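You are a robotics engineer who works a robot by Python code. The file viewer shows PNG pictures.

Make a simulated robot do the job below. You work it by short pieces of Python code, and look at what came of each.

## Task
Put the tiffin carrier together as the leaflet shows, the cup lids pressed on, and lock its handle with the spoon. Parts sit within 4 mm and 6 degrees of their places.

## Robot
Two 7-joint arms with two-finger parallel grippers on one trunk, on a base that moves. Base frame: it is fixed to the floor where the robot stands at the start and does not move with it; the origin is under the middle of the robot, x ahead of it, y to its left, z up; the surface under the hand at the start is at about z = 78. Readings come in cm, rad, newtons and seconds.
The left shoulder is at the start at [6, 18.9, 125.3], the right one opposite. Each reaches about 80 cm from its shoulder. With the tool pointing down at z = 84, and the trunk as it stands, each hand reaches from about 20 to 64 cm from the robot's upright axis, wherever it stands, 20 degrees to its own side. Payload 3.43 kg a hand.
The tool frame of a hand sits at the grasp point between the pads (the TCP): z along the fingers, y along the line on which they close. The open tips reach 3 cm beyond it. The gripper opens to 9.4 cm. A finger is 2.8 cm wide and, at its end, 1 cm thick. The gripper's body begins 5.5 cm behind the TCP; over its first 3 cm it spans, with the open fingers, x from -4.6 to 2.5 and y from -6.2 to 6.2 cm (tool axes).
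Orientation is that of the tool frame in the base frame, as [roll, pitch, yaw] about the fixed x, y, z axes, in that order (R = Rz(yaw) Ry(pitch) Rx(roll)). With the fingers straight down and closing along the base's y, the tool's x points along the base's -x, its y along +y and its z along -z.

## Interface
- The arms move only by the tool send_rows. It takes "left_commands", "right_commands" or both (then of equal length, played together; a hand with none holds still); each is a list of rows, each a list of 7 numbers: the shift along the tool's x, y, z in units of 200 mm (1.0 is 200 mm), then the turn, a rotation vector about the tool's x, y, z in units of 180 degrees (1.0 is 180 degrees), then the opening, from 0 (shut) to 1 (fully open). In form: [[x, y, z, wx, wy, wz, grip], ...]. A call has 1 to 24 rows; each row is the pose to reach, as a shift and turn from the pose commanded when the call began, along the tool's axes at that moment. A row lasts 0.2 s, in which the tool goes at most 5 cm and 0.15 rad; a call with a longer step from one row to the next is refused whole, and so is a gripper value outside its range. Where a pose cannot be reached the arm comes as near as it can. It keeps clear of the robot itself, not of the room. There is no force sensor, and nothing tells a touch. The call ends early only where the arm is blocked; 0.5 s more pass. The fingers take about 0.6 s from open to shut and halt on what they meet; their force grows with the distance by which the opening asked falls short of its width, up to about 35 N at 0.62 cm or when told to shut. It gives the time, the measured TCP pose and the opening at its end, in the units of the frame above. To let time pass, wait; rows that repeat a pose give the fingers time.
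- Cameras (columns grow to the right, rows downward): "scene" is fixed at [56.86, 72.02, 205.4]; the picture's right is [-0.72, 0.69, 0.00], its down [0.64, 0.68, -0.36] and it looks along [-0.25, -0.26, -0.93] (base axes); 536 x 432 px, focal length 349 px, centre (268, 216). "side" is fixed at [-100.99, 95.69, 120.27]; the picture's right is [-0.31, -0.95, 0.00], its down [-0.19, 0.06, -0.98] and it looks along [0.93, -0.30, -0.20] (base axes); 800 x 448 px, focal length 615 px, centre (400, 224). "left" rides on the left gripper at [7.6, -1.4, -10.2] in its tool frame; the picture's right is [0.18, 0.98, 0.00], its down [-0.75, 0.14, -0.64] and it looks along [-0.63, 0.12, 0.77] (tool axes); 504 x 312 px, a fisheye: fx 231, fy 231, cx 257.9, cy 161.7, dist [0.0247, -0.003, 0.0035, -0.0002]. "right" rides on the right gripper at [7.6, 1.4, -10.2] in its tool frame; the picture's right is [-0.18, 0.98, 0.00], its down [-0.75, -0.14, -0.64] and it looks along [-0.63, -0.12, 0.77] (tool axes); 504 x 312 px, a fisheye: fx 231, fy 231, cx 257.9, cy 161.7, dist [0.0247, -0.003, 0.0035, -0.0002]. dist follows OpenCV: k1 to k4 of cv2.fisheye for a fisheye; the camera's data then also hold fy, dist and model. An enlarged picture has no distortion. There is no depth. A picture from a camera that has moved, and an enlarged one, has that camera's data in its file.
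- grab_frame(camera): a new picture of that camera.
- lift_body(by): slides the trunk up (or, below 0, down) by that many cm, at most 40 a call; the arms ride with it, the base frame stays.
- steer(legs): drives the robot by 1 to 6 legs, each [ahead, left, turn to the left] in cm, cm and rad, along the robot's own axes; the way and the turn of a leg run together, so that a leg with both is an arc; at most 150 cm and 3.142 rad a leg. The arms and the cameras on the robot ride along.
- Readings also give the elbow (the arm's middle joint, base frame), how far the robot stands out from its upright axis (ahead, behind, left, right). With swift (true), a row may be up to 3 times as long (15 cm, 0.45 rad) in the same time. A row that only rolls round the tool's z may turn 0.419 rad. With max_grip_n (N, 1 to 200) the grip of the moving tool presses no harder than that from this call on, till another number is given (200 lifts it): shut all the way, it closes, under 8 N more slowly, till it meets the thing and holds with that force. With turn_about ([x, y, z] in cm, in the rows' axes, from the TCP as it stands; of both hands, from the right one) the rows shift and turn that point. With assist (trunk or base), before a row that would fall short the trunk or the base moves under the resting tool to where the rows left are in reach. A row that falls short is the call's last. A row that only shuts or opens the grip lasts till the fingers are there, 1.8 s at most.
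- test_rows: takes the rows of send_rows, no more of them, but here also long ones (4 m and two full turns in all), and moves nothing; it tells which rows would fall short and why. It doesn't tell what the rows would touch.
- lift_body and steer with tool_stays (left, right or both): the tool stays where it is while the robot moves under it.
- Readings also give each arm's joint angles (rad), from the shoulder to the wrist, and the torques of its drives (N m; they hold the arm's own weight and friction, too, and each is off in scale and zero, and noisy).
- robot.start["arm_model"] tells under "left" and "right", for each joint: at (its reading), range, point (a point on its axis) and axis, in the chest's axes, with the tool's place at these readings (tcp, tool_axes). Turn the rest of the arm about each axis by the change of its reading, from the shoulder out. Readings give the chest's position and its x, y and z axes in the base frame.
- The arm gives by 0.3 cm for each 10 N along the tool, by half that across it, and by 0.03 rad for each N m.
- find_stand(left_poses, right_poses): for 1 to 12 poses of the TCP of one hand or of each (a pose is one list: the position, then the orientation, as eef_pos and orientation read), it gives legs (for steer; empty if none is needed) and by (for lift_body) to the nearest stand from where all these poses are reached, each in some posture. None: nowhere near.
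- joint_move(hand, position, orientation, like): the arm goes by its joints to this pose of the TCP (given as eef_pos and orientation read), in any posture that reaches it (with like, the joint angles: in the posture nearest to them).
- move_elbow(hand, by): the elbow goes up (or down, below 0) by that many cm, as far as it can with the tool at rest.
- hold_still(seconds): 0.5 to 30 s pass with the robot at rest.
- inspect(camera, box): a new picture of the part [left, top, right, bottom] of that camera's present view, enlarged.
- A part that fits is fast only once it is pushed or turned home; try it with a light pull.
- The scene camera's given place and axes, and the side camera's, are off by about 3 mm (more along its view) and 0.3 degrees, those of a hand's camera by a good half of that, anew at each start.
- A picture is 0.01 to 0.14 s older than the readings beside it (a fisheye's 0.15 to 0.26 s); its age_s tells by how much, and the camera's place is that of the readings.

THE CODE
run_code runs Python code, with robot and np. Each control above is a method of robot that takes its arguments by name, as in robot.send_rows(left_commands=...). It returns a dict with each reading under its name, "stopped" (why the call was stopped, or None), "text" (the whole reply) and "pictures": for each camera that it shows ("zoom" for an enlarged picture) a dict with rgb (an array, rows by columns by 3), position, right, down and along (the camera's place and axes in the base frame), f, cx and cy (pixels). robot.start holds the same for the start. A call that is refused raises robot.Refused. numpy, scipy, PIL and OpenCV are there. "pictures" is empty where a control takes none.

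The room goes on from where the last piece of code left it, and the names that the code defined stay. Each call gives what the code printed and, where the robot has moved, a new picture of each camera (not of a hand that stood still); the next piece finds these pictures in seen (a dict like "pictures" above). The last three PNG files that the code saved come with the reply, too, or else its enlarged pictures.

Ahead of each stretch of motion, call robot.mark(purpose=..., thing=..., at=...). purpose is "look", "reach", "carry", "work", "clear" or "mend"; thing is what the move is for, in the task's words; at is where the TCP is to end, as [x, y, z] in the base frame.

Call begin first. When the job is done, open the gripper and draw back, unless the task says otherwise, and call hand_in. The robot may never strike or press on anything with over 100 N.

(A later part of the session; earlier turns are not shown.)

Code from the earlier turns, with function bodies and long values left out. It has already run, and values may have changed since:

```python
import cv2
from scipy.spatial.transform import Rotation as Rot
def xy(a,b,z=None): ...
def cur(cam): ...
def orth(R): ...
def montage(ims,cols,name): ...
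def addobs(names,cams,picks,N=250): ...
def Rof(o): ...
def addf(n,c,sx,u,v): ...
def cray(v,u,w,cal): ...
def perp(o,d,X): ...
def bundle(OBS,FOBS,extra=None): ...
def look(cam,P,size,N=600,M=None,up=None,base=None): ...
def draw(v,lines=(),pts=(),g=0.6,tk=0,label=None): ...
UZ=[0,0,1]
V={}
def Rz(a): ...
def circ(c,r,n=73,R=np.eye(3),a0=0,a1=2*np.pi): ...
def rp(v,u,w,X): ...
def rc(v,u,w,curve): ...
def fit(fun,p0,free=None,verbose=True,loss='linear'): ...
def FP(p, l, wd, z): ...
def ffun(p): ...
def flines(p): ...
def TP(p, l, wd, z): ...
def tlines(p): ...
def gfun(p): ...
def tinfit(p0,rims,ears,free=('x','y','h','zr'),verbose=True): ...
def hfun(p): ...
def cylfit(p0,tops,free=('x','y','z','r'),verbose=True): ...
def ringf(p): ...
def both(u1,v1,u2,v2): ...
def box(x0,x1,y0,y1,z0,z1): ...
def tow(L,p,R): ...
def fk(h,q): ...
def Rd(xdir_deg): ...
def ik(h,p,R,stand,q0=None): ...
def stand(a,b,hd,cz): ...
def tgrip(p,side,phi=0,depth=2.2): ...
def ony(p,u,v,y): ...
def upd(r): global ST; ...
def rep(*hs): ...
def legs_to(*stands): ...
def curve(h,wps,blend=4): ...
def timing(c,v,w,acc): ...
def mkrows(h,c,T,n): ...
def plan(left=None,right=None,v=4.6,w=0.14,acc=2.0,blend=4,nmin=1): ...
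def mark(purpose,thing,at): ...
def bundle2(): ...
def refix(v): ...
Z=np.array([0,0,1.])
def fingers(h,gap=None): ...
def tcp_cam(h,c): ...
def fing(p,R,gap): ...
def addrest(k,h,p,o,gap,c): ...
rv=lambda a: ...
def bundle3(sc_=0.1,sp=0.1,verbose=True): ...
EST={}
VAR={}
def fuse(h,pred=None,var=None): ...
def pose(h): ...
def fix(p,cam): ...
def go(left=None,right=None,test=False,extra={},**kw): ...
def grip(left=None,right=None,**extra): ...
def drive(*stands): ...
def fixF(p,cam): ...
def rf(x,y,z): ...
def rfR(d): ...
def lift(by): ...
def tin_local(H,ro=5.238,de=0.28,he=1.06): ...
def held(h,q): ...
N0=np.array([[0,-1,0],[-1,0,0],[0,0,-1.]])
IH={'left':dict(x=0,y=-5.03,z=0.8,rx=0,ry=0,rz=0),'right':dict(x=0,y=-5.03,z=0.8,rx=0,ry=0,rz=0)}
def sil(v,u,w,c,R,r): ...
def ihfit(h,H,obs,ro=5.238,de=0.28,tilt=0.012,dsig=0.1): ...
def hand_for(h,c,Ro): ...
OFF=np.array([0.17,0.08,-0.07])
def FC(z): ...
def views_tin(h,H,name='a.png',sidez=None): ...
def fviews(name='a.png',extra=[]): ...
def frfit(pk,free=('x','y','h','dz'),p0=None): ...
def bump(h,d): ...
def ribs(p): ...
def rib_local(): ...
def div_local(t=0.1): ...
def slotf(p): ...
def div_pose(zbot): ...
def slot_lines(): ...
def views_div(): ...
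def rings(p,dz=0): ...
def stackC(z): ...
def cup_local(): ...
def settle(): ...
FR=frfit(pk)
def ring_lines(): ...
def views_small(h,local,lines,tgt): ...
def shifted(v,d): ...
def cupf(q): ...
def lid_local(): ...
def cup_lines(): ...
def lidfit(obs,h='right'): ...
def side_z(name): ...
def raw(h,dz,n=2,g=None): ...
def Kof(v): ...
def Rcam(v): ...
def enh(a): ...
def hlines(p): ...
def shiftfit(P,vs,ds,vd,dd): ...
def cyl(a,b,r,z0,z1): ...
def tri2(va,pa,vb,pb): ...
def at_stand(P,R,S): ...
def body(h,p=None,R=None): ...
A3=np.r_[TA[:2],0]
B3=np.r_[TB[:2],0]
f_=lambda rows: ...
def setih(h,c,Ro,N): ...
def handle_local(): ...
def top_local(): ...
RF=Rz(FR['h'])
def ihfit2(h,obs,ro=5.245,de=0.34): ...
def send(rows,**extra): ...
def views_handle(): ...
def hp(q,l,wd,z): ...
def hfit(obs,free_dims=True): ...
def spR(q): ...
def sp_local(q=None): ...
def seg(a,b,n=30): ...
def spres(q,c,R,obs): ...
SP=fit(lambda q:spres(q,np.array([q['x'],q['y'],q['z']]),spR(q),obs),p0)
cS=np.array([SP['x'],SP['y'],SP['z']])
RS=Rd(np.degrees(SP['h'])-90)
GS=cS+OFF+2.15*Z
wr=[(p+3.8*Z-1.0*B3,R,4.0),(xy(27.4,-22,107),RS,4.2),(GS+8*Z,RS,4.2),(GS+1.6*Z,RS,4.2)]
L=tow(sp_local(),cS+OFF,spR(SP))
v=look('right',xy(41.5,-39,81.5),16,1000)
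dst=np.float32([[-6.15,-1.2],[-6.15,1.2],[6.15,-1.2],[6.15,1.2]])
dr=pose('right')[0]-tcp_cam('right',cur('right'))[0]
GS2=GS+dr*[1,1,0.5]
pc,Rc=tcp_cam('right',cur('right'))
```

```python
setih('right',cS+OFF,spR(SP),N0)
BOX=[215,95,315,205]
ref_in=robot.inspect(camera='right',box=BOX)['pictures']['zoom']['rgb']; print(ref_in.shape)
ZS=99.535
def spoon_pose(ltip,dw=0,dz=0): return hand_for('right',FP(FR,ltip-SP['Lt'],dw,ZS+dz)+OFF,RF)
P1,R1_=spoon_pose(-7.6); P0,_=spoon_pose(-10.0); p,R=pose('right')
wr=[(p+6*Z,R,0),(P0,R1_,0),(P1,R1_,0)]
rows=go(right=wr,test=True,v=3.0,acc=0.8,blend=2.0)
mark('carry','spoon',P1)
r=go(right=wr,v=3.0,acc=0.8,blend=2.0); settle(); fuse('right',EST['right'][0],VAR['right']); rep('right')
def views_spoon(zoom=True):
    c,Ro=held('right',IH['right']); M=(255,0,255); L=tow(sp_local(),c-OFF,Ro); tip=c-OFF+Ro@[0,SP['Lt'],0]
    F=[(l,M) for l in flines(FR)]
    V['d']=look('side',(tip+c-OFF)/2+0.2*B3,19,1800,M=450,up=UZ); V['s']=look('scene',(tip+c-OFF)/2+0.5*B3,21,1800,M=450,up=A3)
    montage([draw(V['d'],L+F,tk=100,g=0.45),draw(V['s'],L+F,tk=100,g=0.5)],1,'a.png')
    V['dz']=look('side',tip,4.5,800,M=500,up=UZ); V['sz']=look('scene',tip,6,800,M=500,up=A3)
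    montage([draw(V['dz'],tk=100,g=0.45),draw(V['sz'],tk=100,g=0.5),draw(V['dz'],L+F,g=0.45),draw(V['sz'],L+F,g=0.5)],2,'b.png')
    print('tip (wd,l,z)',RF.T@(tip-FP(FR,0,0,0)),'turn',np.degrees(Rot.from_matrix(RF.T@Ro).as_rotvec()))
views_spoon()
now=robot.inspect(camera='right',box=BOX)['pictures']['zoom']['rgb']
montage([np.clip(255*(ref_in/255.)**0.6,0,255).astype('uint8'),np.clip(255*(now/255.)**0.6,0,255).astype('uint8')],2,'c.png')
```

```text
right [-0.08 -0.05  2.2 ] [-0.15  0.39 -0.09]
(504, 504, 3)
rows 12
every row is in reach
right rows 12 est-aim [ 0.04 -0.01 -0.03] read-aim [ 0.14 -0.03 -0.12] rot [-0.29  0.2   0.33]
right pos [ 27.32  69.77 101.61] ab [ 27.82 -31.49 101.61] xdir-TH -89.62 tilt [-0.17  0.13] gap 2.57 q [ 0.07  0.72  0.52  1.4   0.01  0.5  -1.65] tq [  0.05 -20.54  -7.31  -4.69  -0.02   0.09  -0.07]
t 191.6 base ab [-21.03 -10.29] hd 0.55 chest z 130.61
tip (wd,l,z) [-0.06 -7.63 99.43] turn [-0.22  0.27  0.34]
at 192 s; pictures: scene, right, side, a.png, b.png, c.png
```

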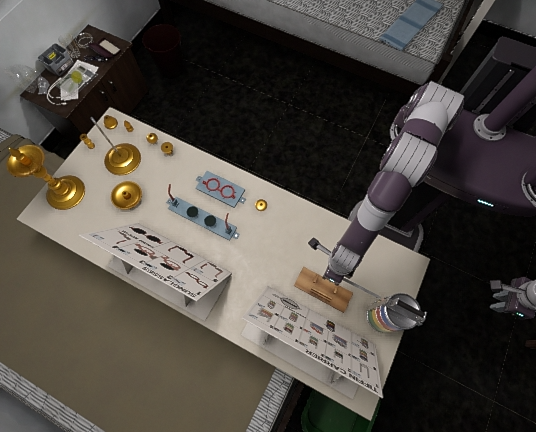

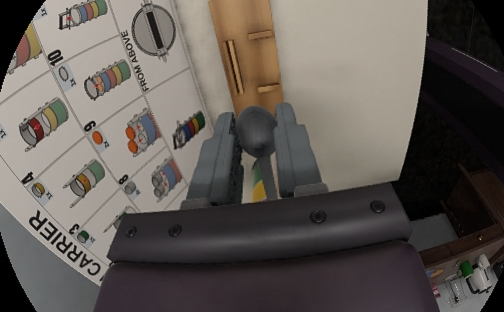

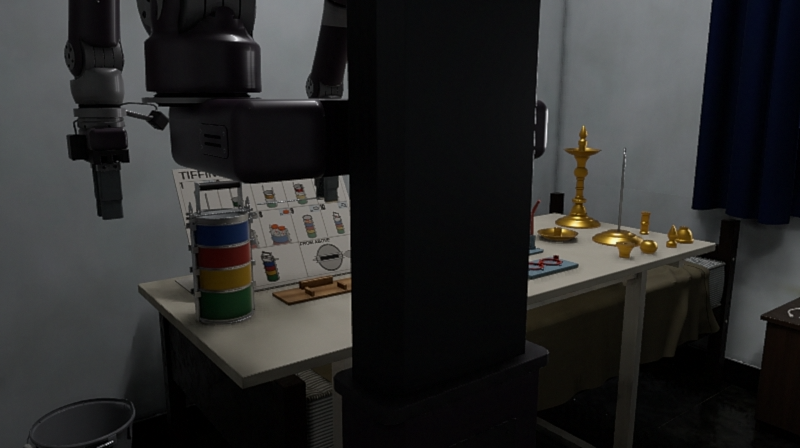

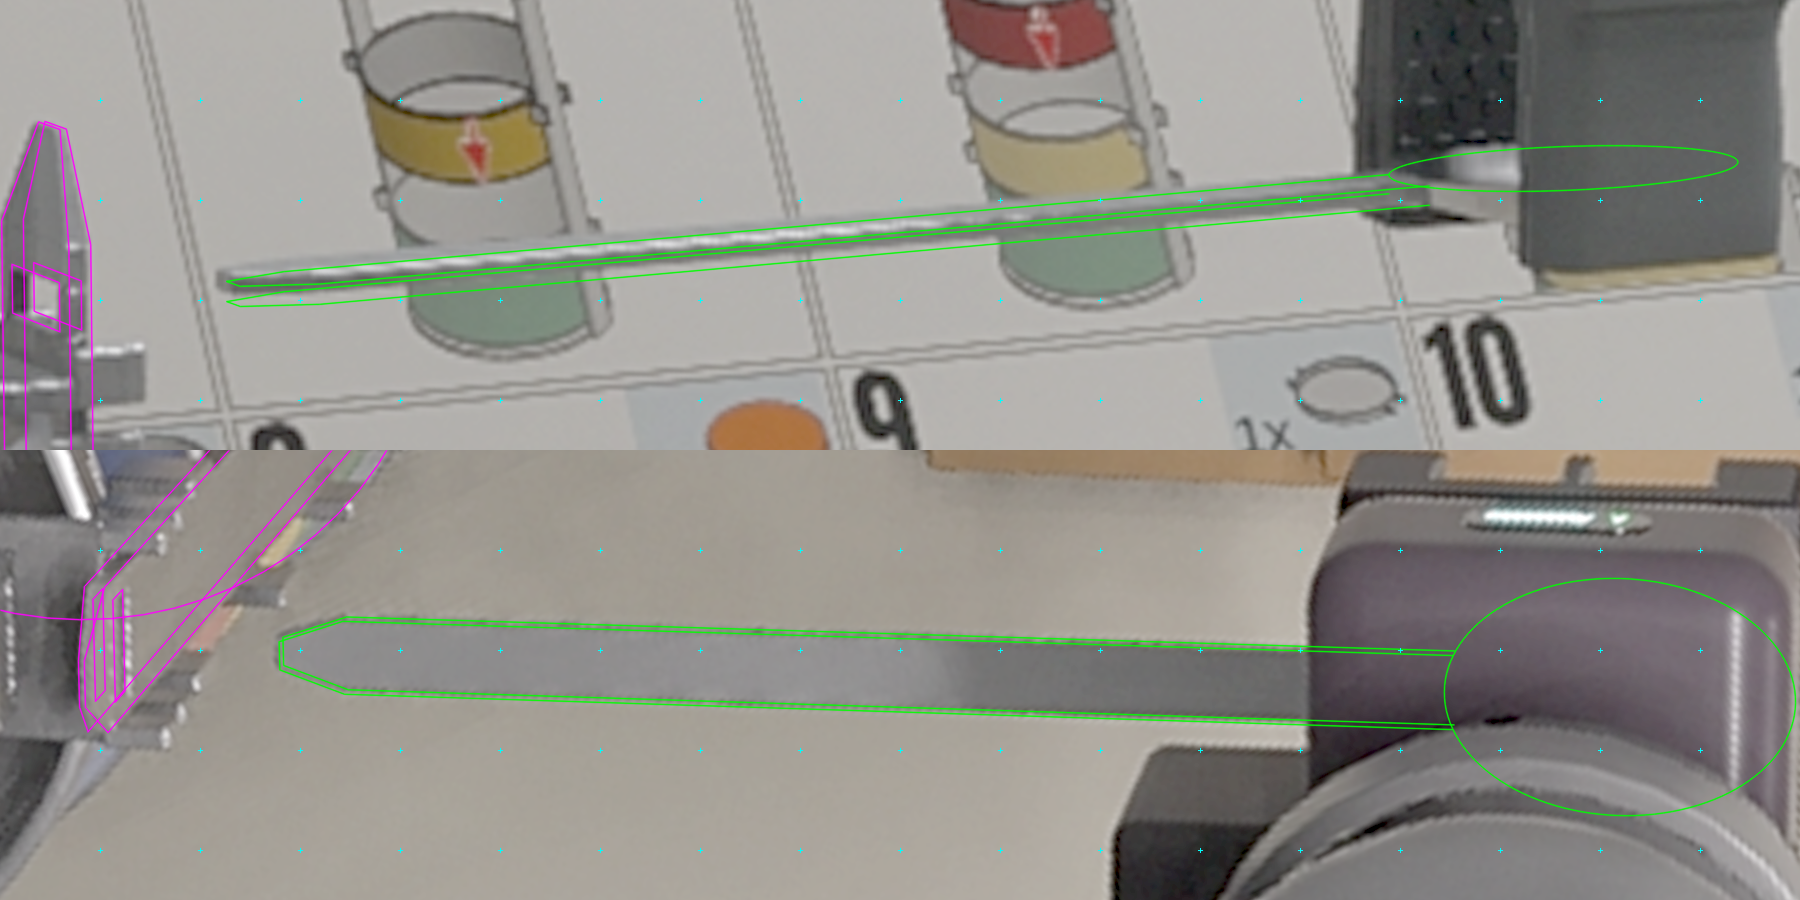

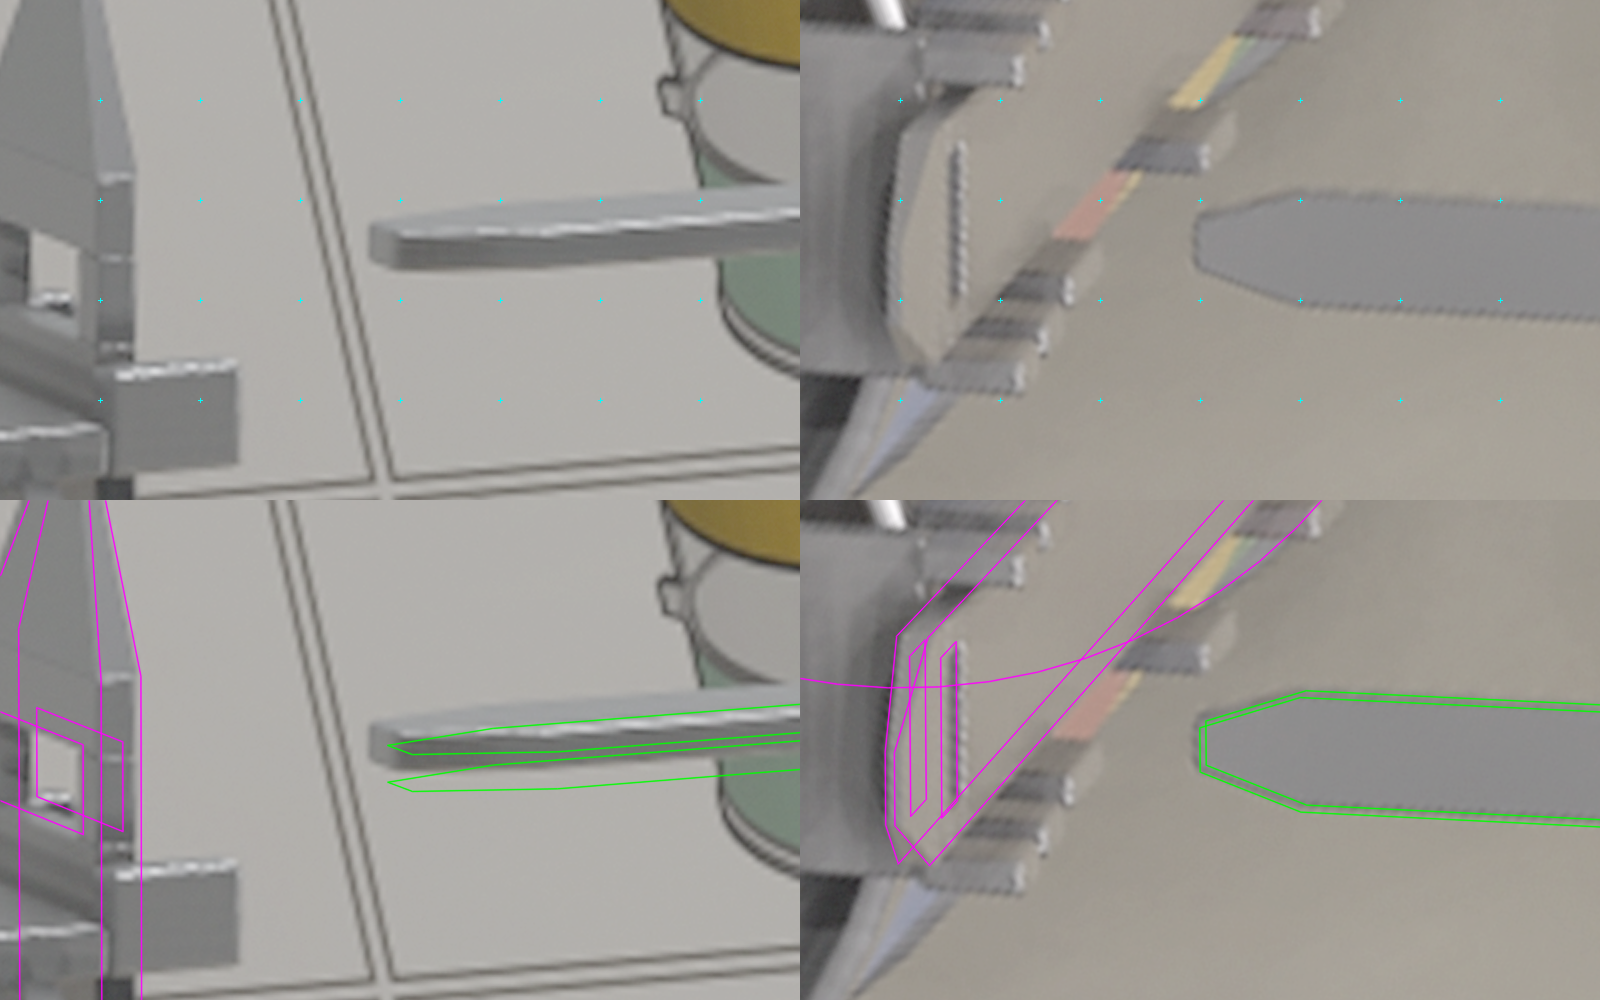

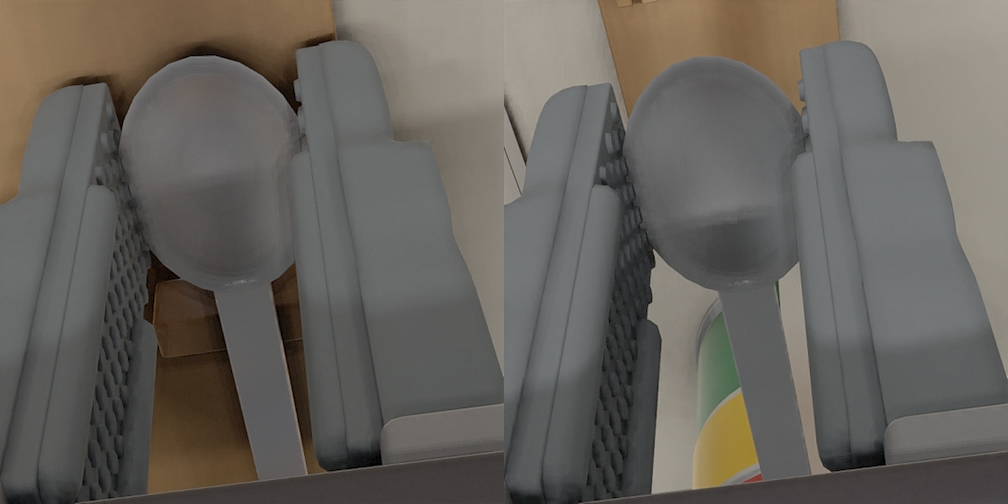

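```python
c,Ro=held('right',IH['right']); Pn=c-OFF+Ro@[0,4.2,0]
V['dn']=look('side',Pn,4.5,800,M=400,up=UZ); V['sn']=look('scene',Pn+1.0*B3,6,800,M=400,up=A3)
V['hL']=look('side',FP(FR,4.9,0,99.4),3.6,800,M=500,up=UZ); V['hR']=look('side',FP(FR,-4.9,0,99.4),3.6,800,M=500,up=UZ)
V['gL']=look('scene',FP(FR,4.9,0,99.4),5,800,M=600,up=A3); V['gR']=look('scene',FP(FR,-4.9,0,99.4),5,800,M=600,up=A3)
montage([draw(V[k],tk=100,g=0.45) for k in('dn','sn')],2,'a.png')
montage([draw(V[k],tk=100,g=0.45) for k in('hL','hR','gL','gR')],2,'b.png')
F=[(l,(255,0,255)) for l in flines(FR)]+tow(handle_local(),FP(FR,0,0,98.52),RF)
montage([draw(V[k],F,g=0.45) for k in('hL','hR','gL','gR')],2,'c.png')
```

```text
at 192 s; pictures: a.png, b.png, c.png
```

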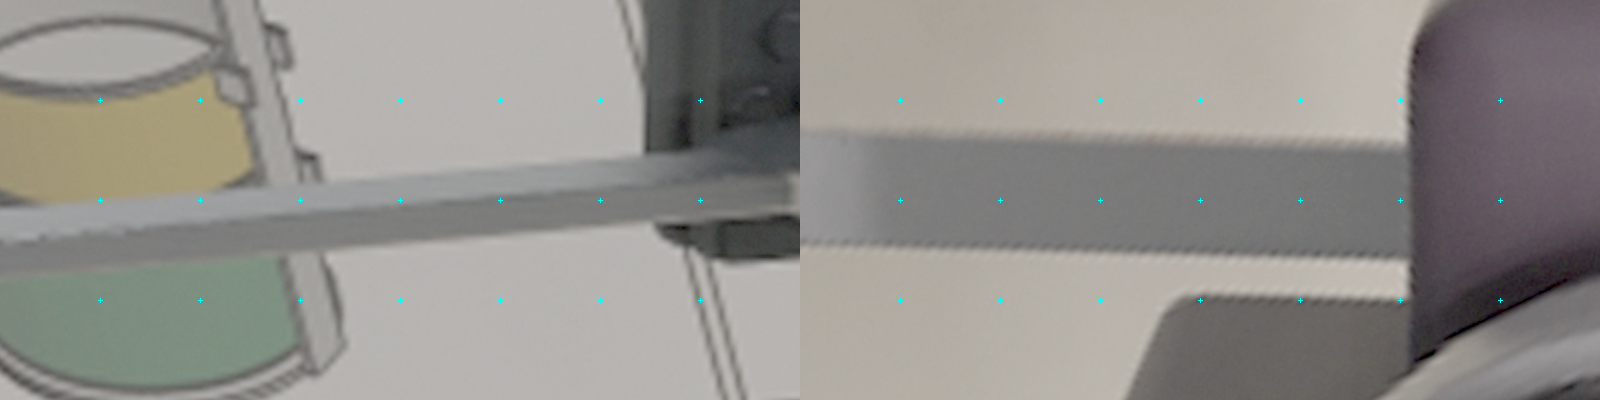

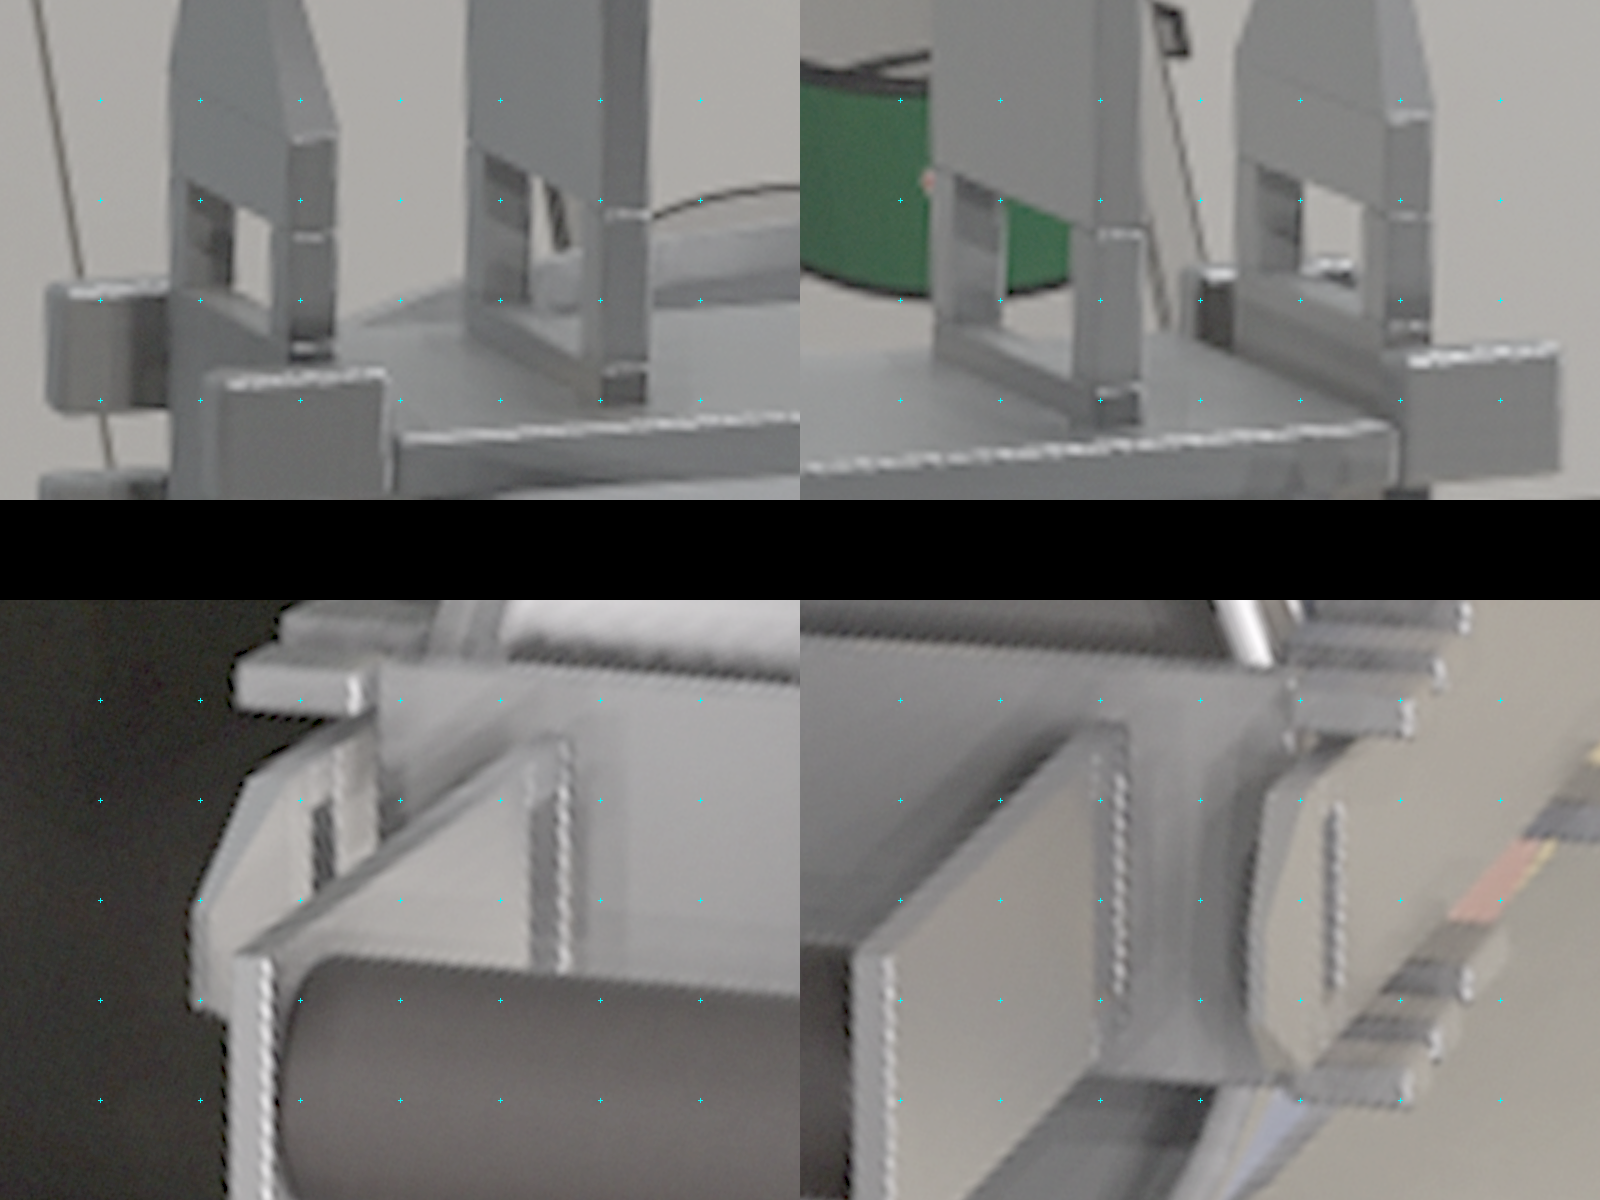

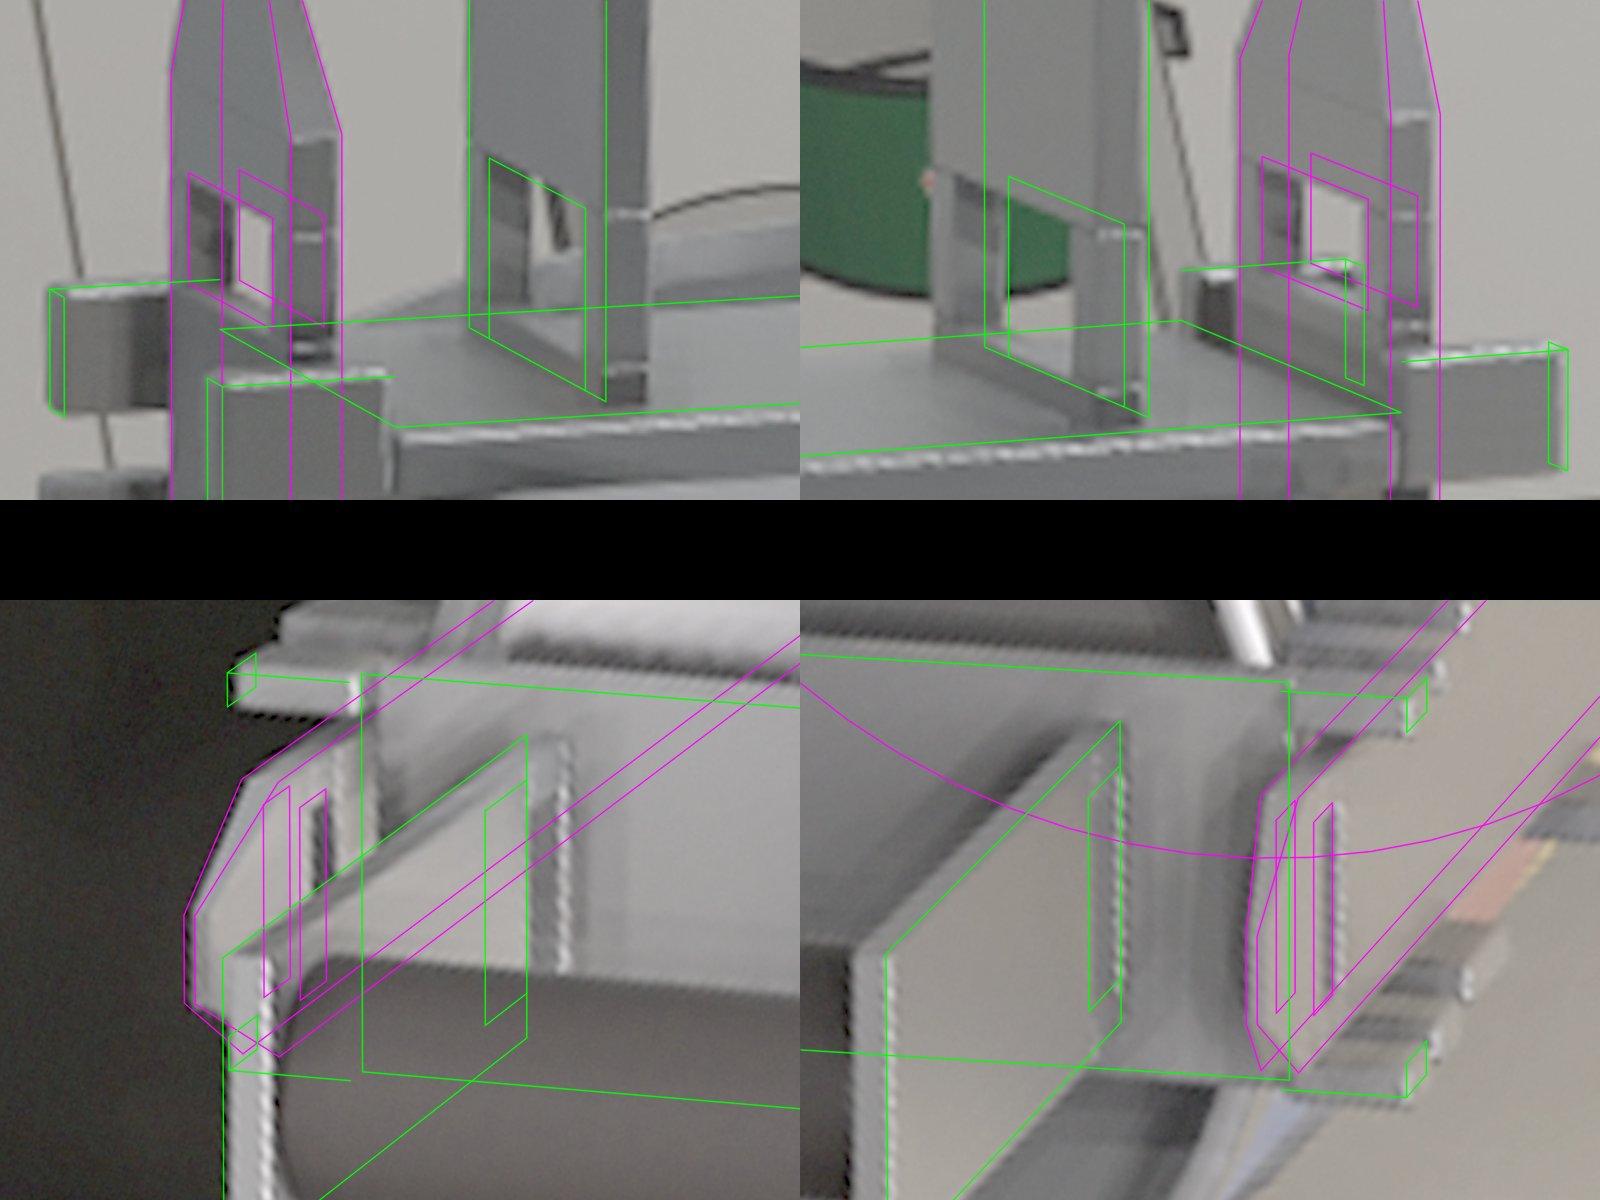

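```python
def spfit(obs,q0):
    def pr(q):
        R=RF@rv([q['pi'],q['ro'],q['ya']]); tip=FP(FR,q['l'],q['w'],q['z']); return tip-R@[0,SP['Lt'],0],R
    q=fit(lambda q:spres(SP,*pr(q),obs)+[0.03*q['ro']/0.01]+[0.03*(q[k]-q0[k])/s for k,s in(('pi',0.01),('ya',0.01),('l',0.3),('w',0.3),('z',0.3))],q0)
    c,R=pr(q); print('tip l,w,z',round(q['l'],3),round(q['w'],3),round(q['z'],3),'pitch,yaw deg',np.degrees([q['pi'],q['ya']]).round(2),'bowl (wd,l,z)',(RF.T@(c-FP(FR,0,0,0))).round(3)); return q,c,R
dz,sz,dn,sn=V['dz'],V['sz'],V['dn'],V['sn']
obs=[('t2',dz,371,224),('t3',dz,395,233),('b2',dz,371,259),('b3',dz,395,270),('et+',dz,780,185),('et-',dz,780,213),('eb-',dz,650,260),('et+',dz,600,198),
('t3',sz,395,264),('t4',sz,500,301),('et-',sz,780,317),('et-',sz,600,307),('t2',sz,395,220),('eb+',sz,600,194),('eb+',sz,780,203),
('et+',dn,400,176),('et+',dn,600,157),('eb-',dn,400,243),('eb-',dn,600,228),('et-',dn,400,205),('et-',sn,100,247),('et-',sn,550,258),('et+',sn,100,134),('et+',sn,550,147)]
qs,c,Rs=spfit(obs,dict(l=-7.6,w=0,z=99.53,pi=0,ro=0,ya=0))
L=tow(sp_local(),c,Rs)
montage([draw(V[k],L,g=0.45) for k in('dz','sz','dn','sn')],2,'a.png')
```

```text
{'l': -7.597, 'w': 0.035, 'z': 99.538, 'pi': 0.002, 'ro': -0.003, 'ya': -0.0} rms 0.017 max 0.048
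tip l,w,z -7.597 0.035 99.538 pitch,yaw deg [ 0.1  -0.02] bowl (wd,l,z) [  0.03 -23.39  99.51]
at 192 s; pictures: a.png
```

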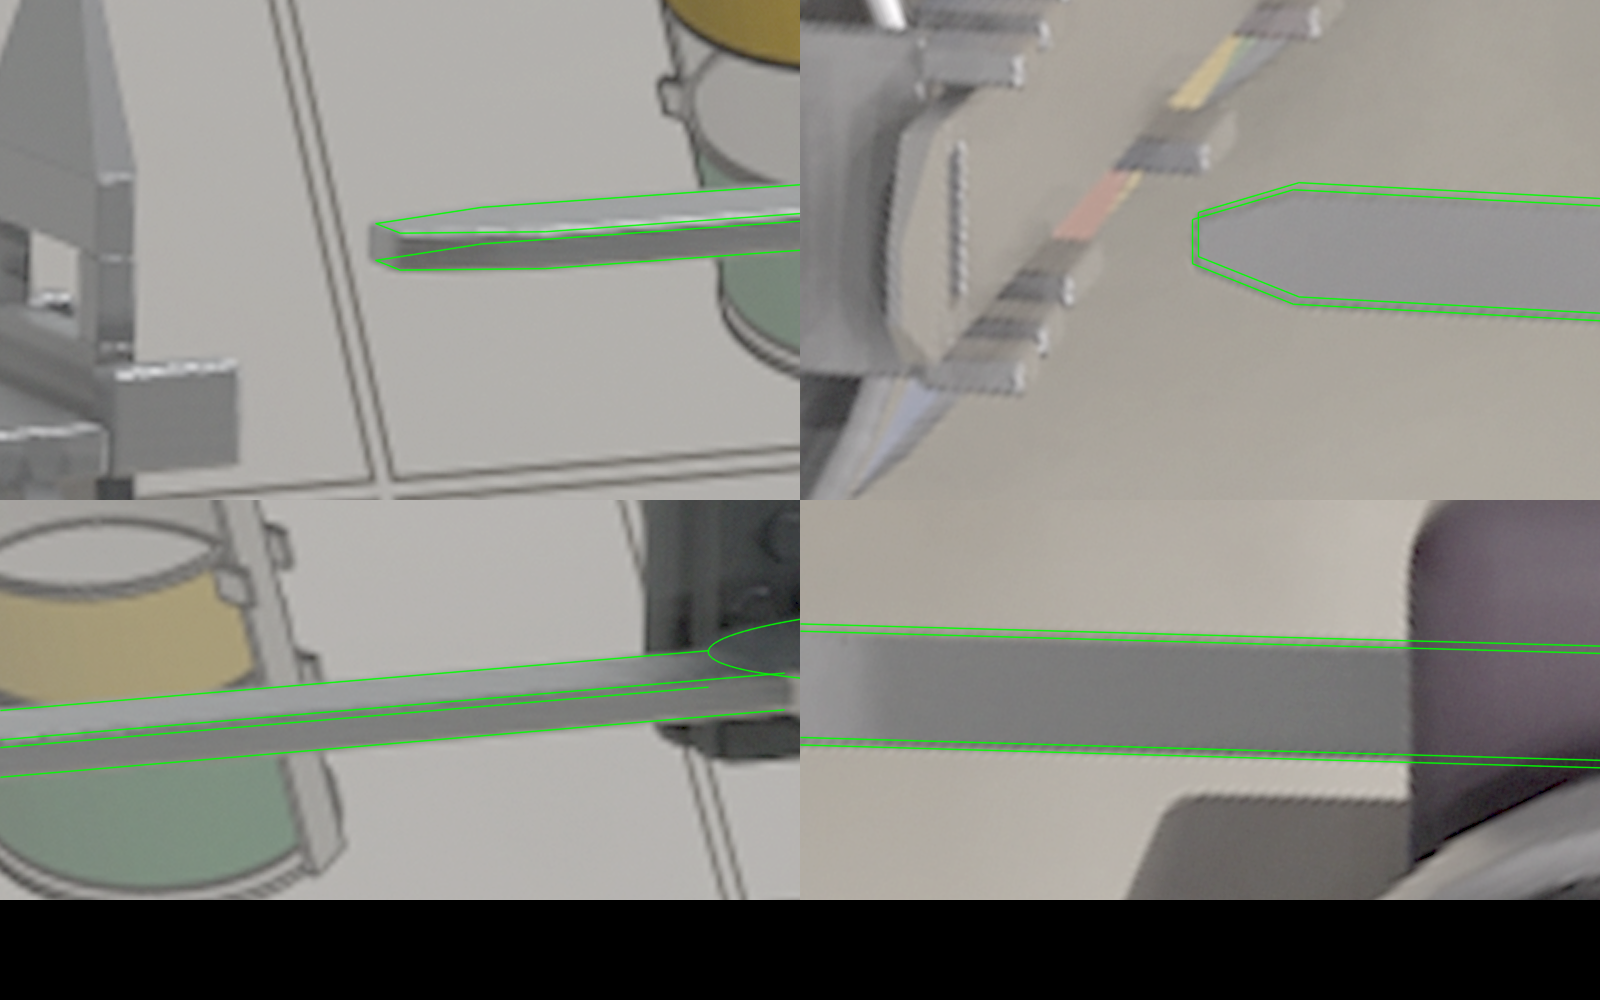

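```python
TIP=dict(qs)
def slide(dl,dw=0,dz=0,n=3,dpi=0,dya=0,prof=None):
    """along the spoon (tool -x), sideways (tool -y = +a), up (tool -z); turns about the bowl"""
    s=prof if prof is not None else (1-np.cos(np.pi*np.arange(1,n+1)/n))/2
    s2=np.minimum(1,np.arange(1,len(s)+1)/min(2,len(s)))
    rows=[[float(-dl*a/20),float(-dw*b/20),float(-dz*b/20),0,float(-np.radians(dpi)*b/np.pi),float(-np.radians(dya)*b/np.pi),0] for a,b in zip(s,s2)]
    r=send(dict(right_commands=rows))
    TIP['l']+=dl; TIP['w']+=dw-np.radians(dya)*SP['Lt']; TIP['z']+=dz+np.radians(dpi)*SP['Lt']; TIP['pi']+=np.radians(dpi); TIP['ya']+=np.radians(dya); return r
def tipviews(lneck=None):
    R=RF@rv([TIP['pi'],TIP['ro'],TIP['ya']]); tip=FP(FR,TIP['l'],TIP['w'],TIP['z']); c=tip-R@[0,SP['Lt'],0]; L=tow(sp_local(),c,R); F=[(l,(255,0,255)) for l in flines(FR)[1:]]
    ln=TIP['l']-11.6 if lneck is None else lneck
    V['dz']=look('side',tip,4.5,800,M=400,up=UZ); V['sz']=look('scene',tip,6,800,M=400,up=A3)
    V['dn']=look('side',FP(FR,ln,0,99.5),4.5,800,M=400,up=UZ); V['sn']=look('scene',FP(FR,ln+1,0,99.5),6,800,M=400,up=A3)
    montage([draw(V[k],tk=100,g=0.45) for k in('dz','sz','dn','sn')],2,'a.png')
    montage([draw(V[k],L+F,g=0.45) for k in('dz','sz','dn','sn')],2,'b.png')
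mark('work','spoon: slide through the uprights and the handle',pose('right')[0]+1.55*B3)
r=slide(1.55,dw=-0.03,dz=-0.01,n=3); rep('right'); tipviews()
```

```text
right est-aim [-0.05  0.05  0.02] read-aim [-0.05  0.22  0.07] rot [ 0.06 -0.01 -0.02]
right pos [ 26.75  71.28 101.63] ab [ 27.75 -29.88 101.63] xdir-TH -89.64 tilt [-0.16  0.19] gap 2.57 q [ 0.03  0.72  0.52  1.41  0.01  0.49 -1.6 ] tq [ -0.45 -19.78  -7.31  -4.79  -0.11   0.16   0.02]
t 192.6 base ab [-21.03 -10.29] hd 0.55 chest z 130.61
at 193 s; pictures: scene, right, side, a.png, b.png
```

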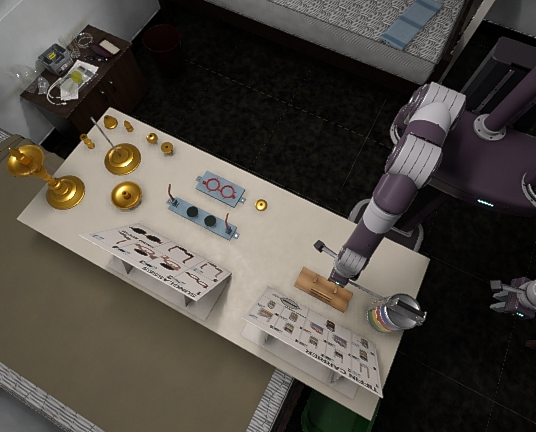

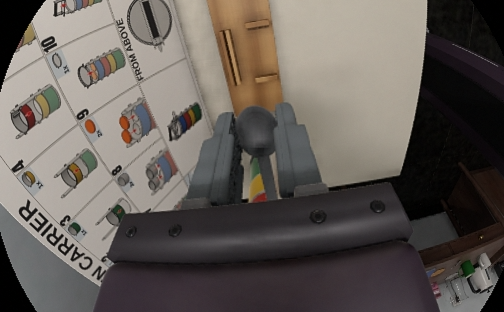

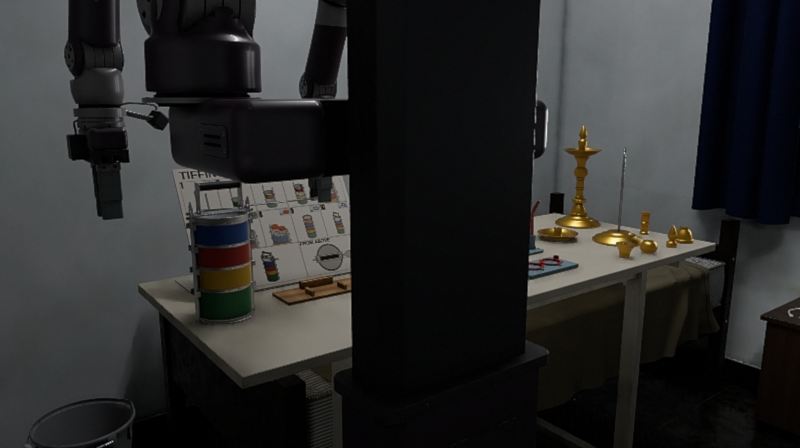

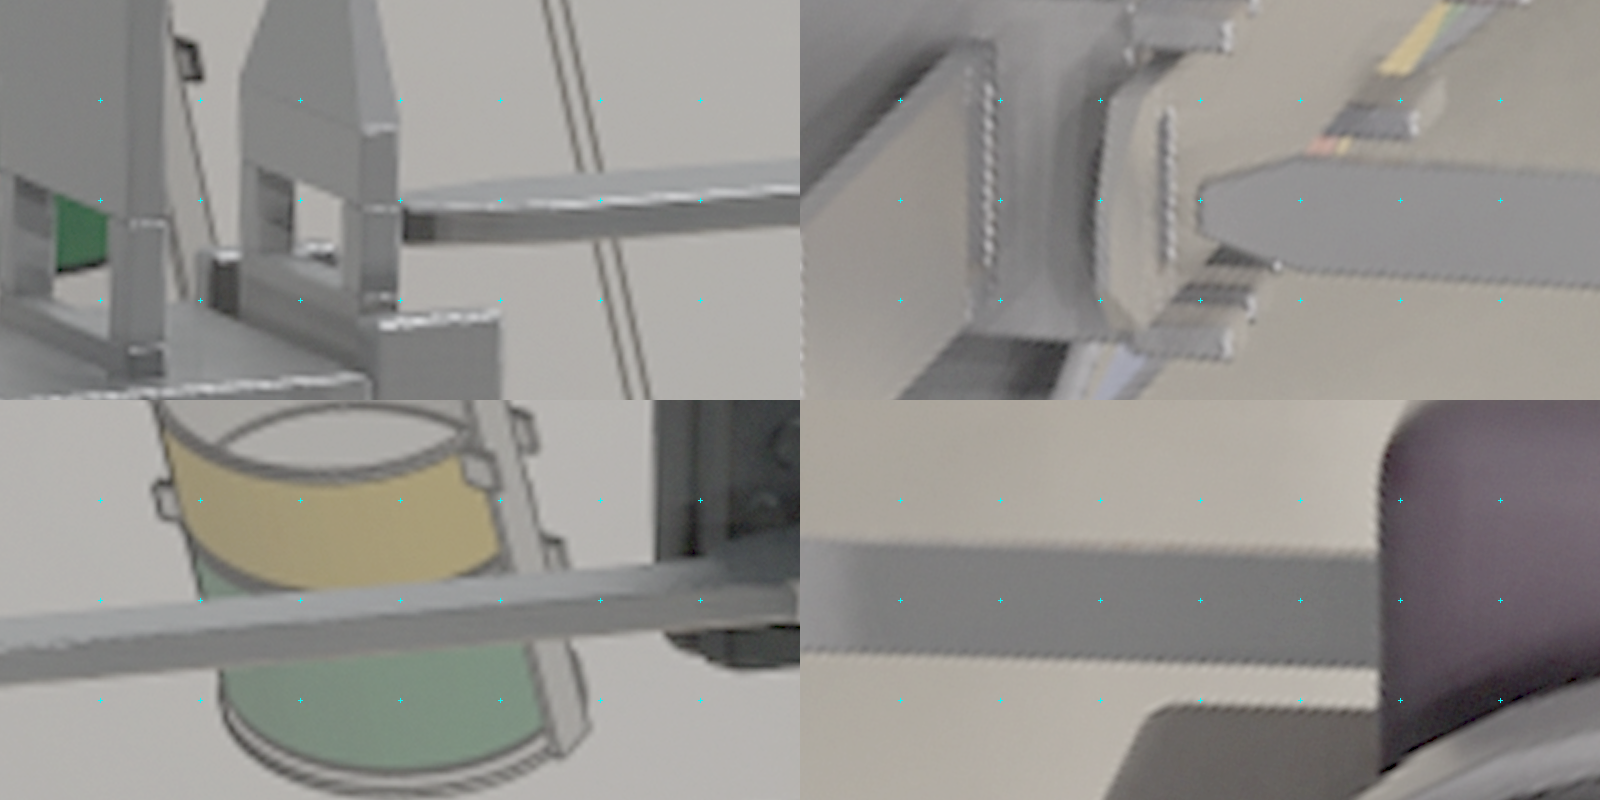

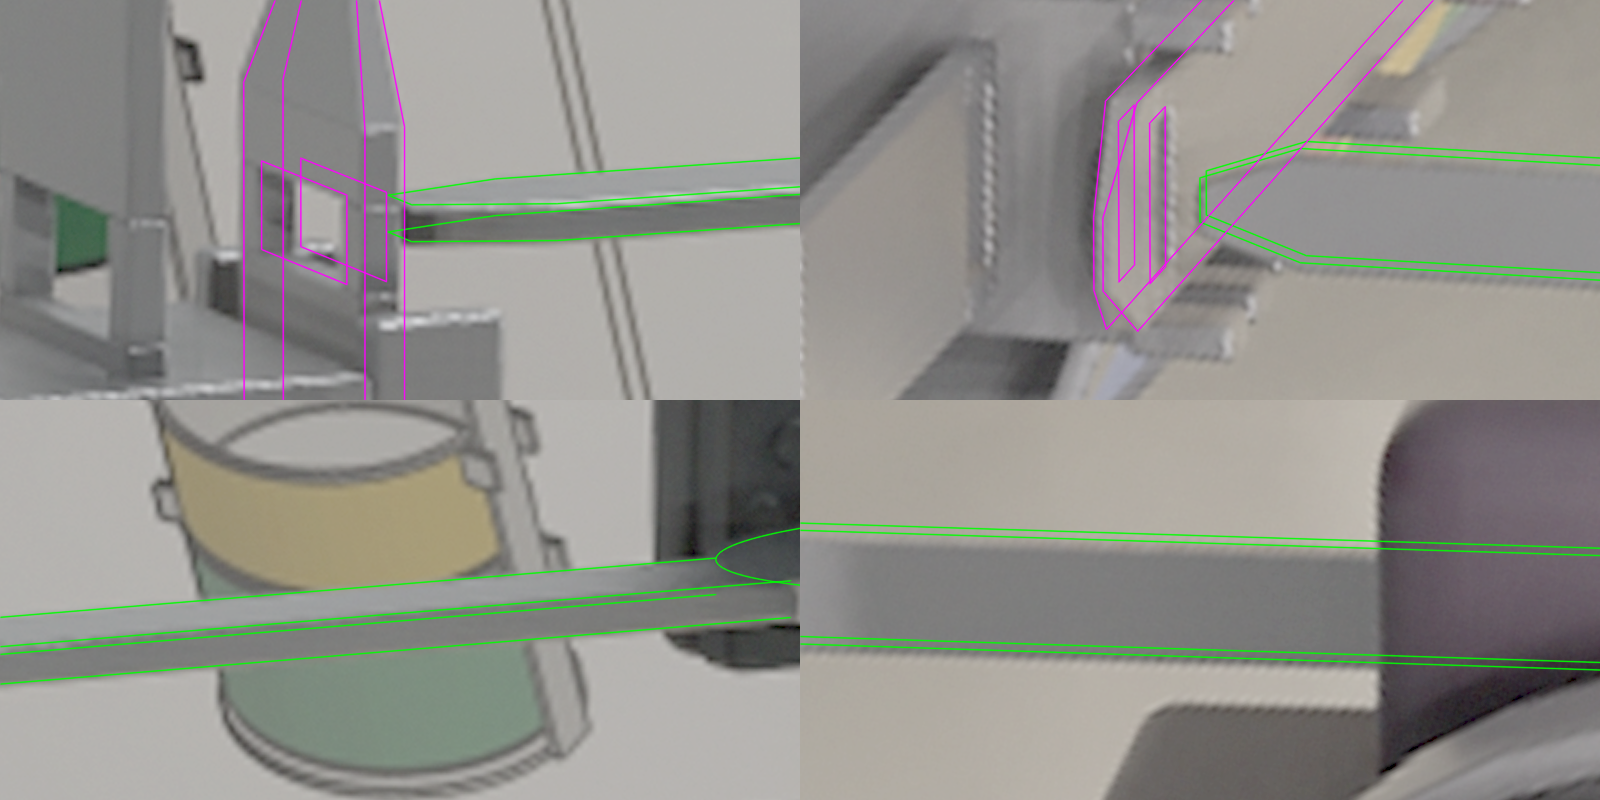

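```python
TIP.update(w=-0.065,z=99.538)
mark('work','spoon: slide through the uprights and the handle',pose('right')[0]+2.9*B3)
r=slide(2.9,dw=0.04,dz=-0.01,prof=np.array([0.1,0.26,0.46,0.68,0.88,1.0])); rep('right'); tipviews()
```

```text
right est-aim [-0.06  0.01 -0.02] read-aim [-0.13  0.    0.04] rot [-0.05  0.01 -0.02]
right pos [ 25.79  74.05 101.62] ab [ 27.72 -26.95 101.62] xdir-TH -89.66 tilt [-0.17  0.13] gap 2.57 q [-0.04  0.72  0.52  1.4   0.01  0.49 -1.54] tq [ -0.66 -20.6   -7.03  -4.28   0.1    0.06  -0.09]
t 194.0 base ab [-21.03 -10.29] hd 0.55 chest z 130.61
at 194 s; pictures: scene, right, side, a.png, b.png
```

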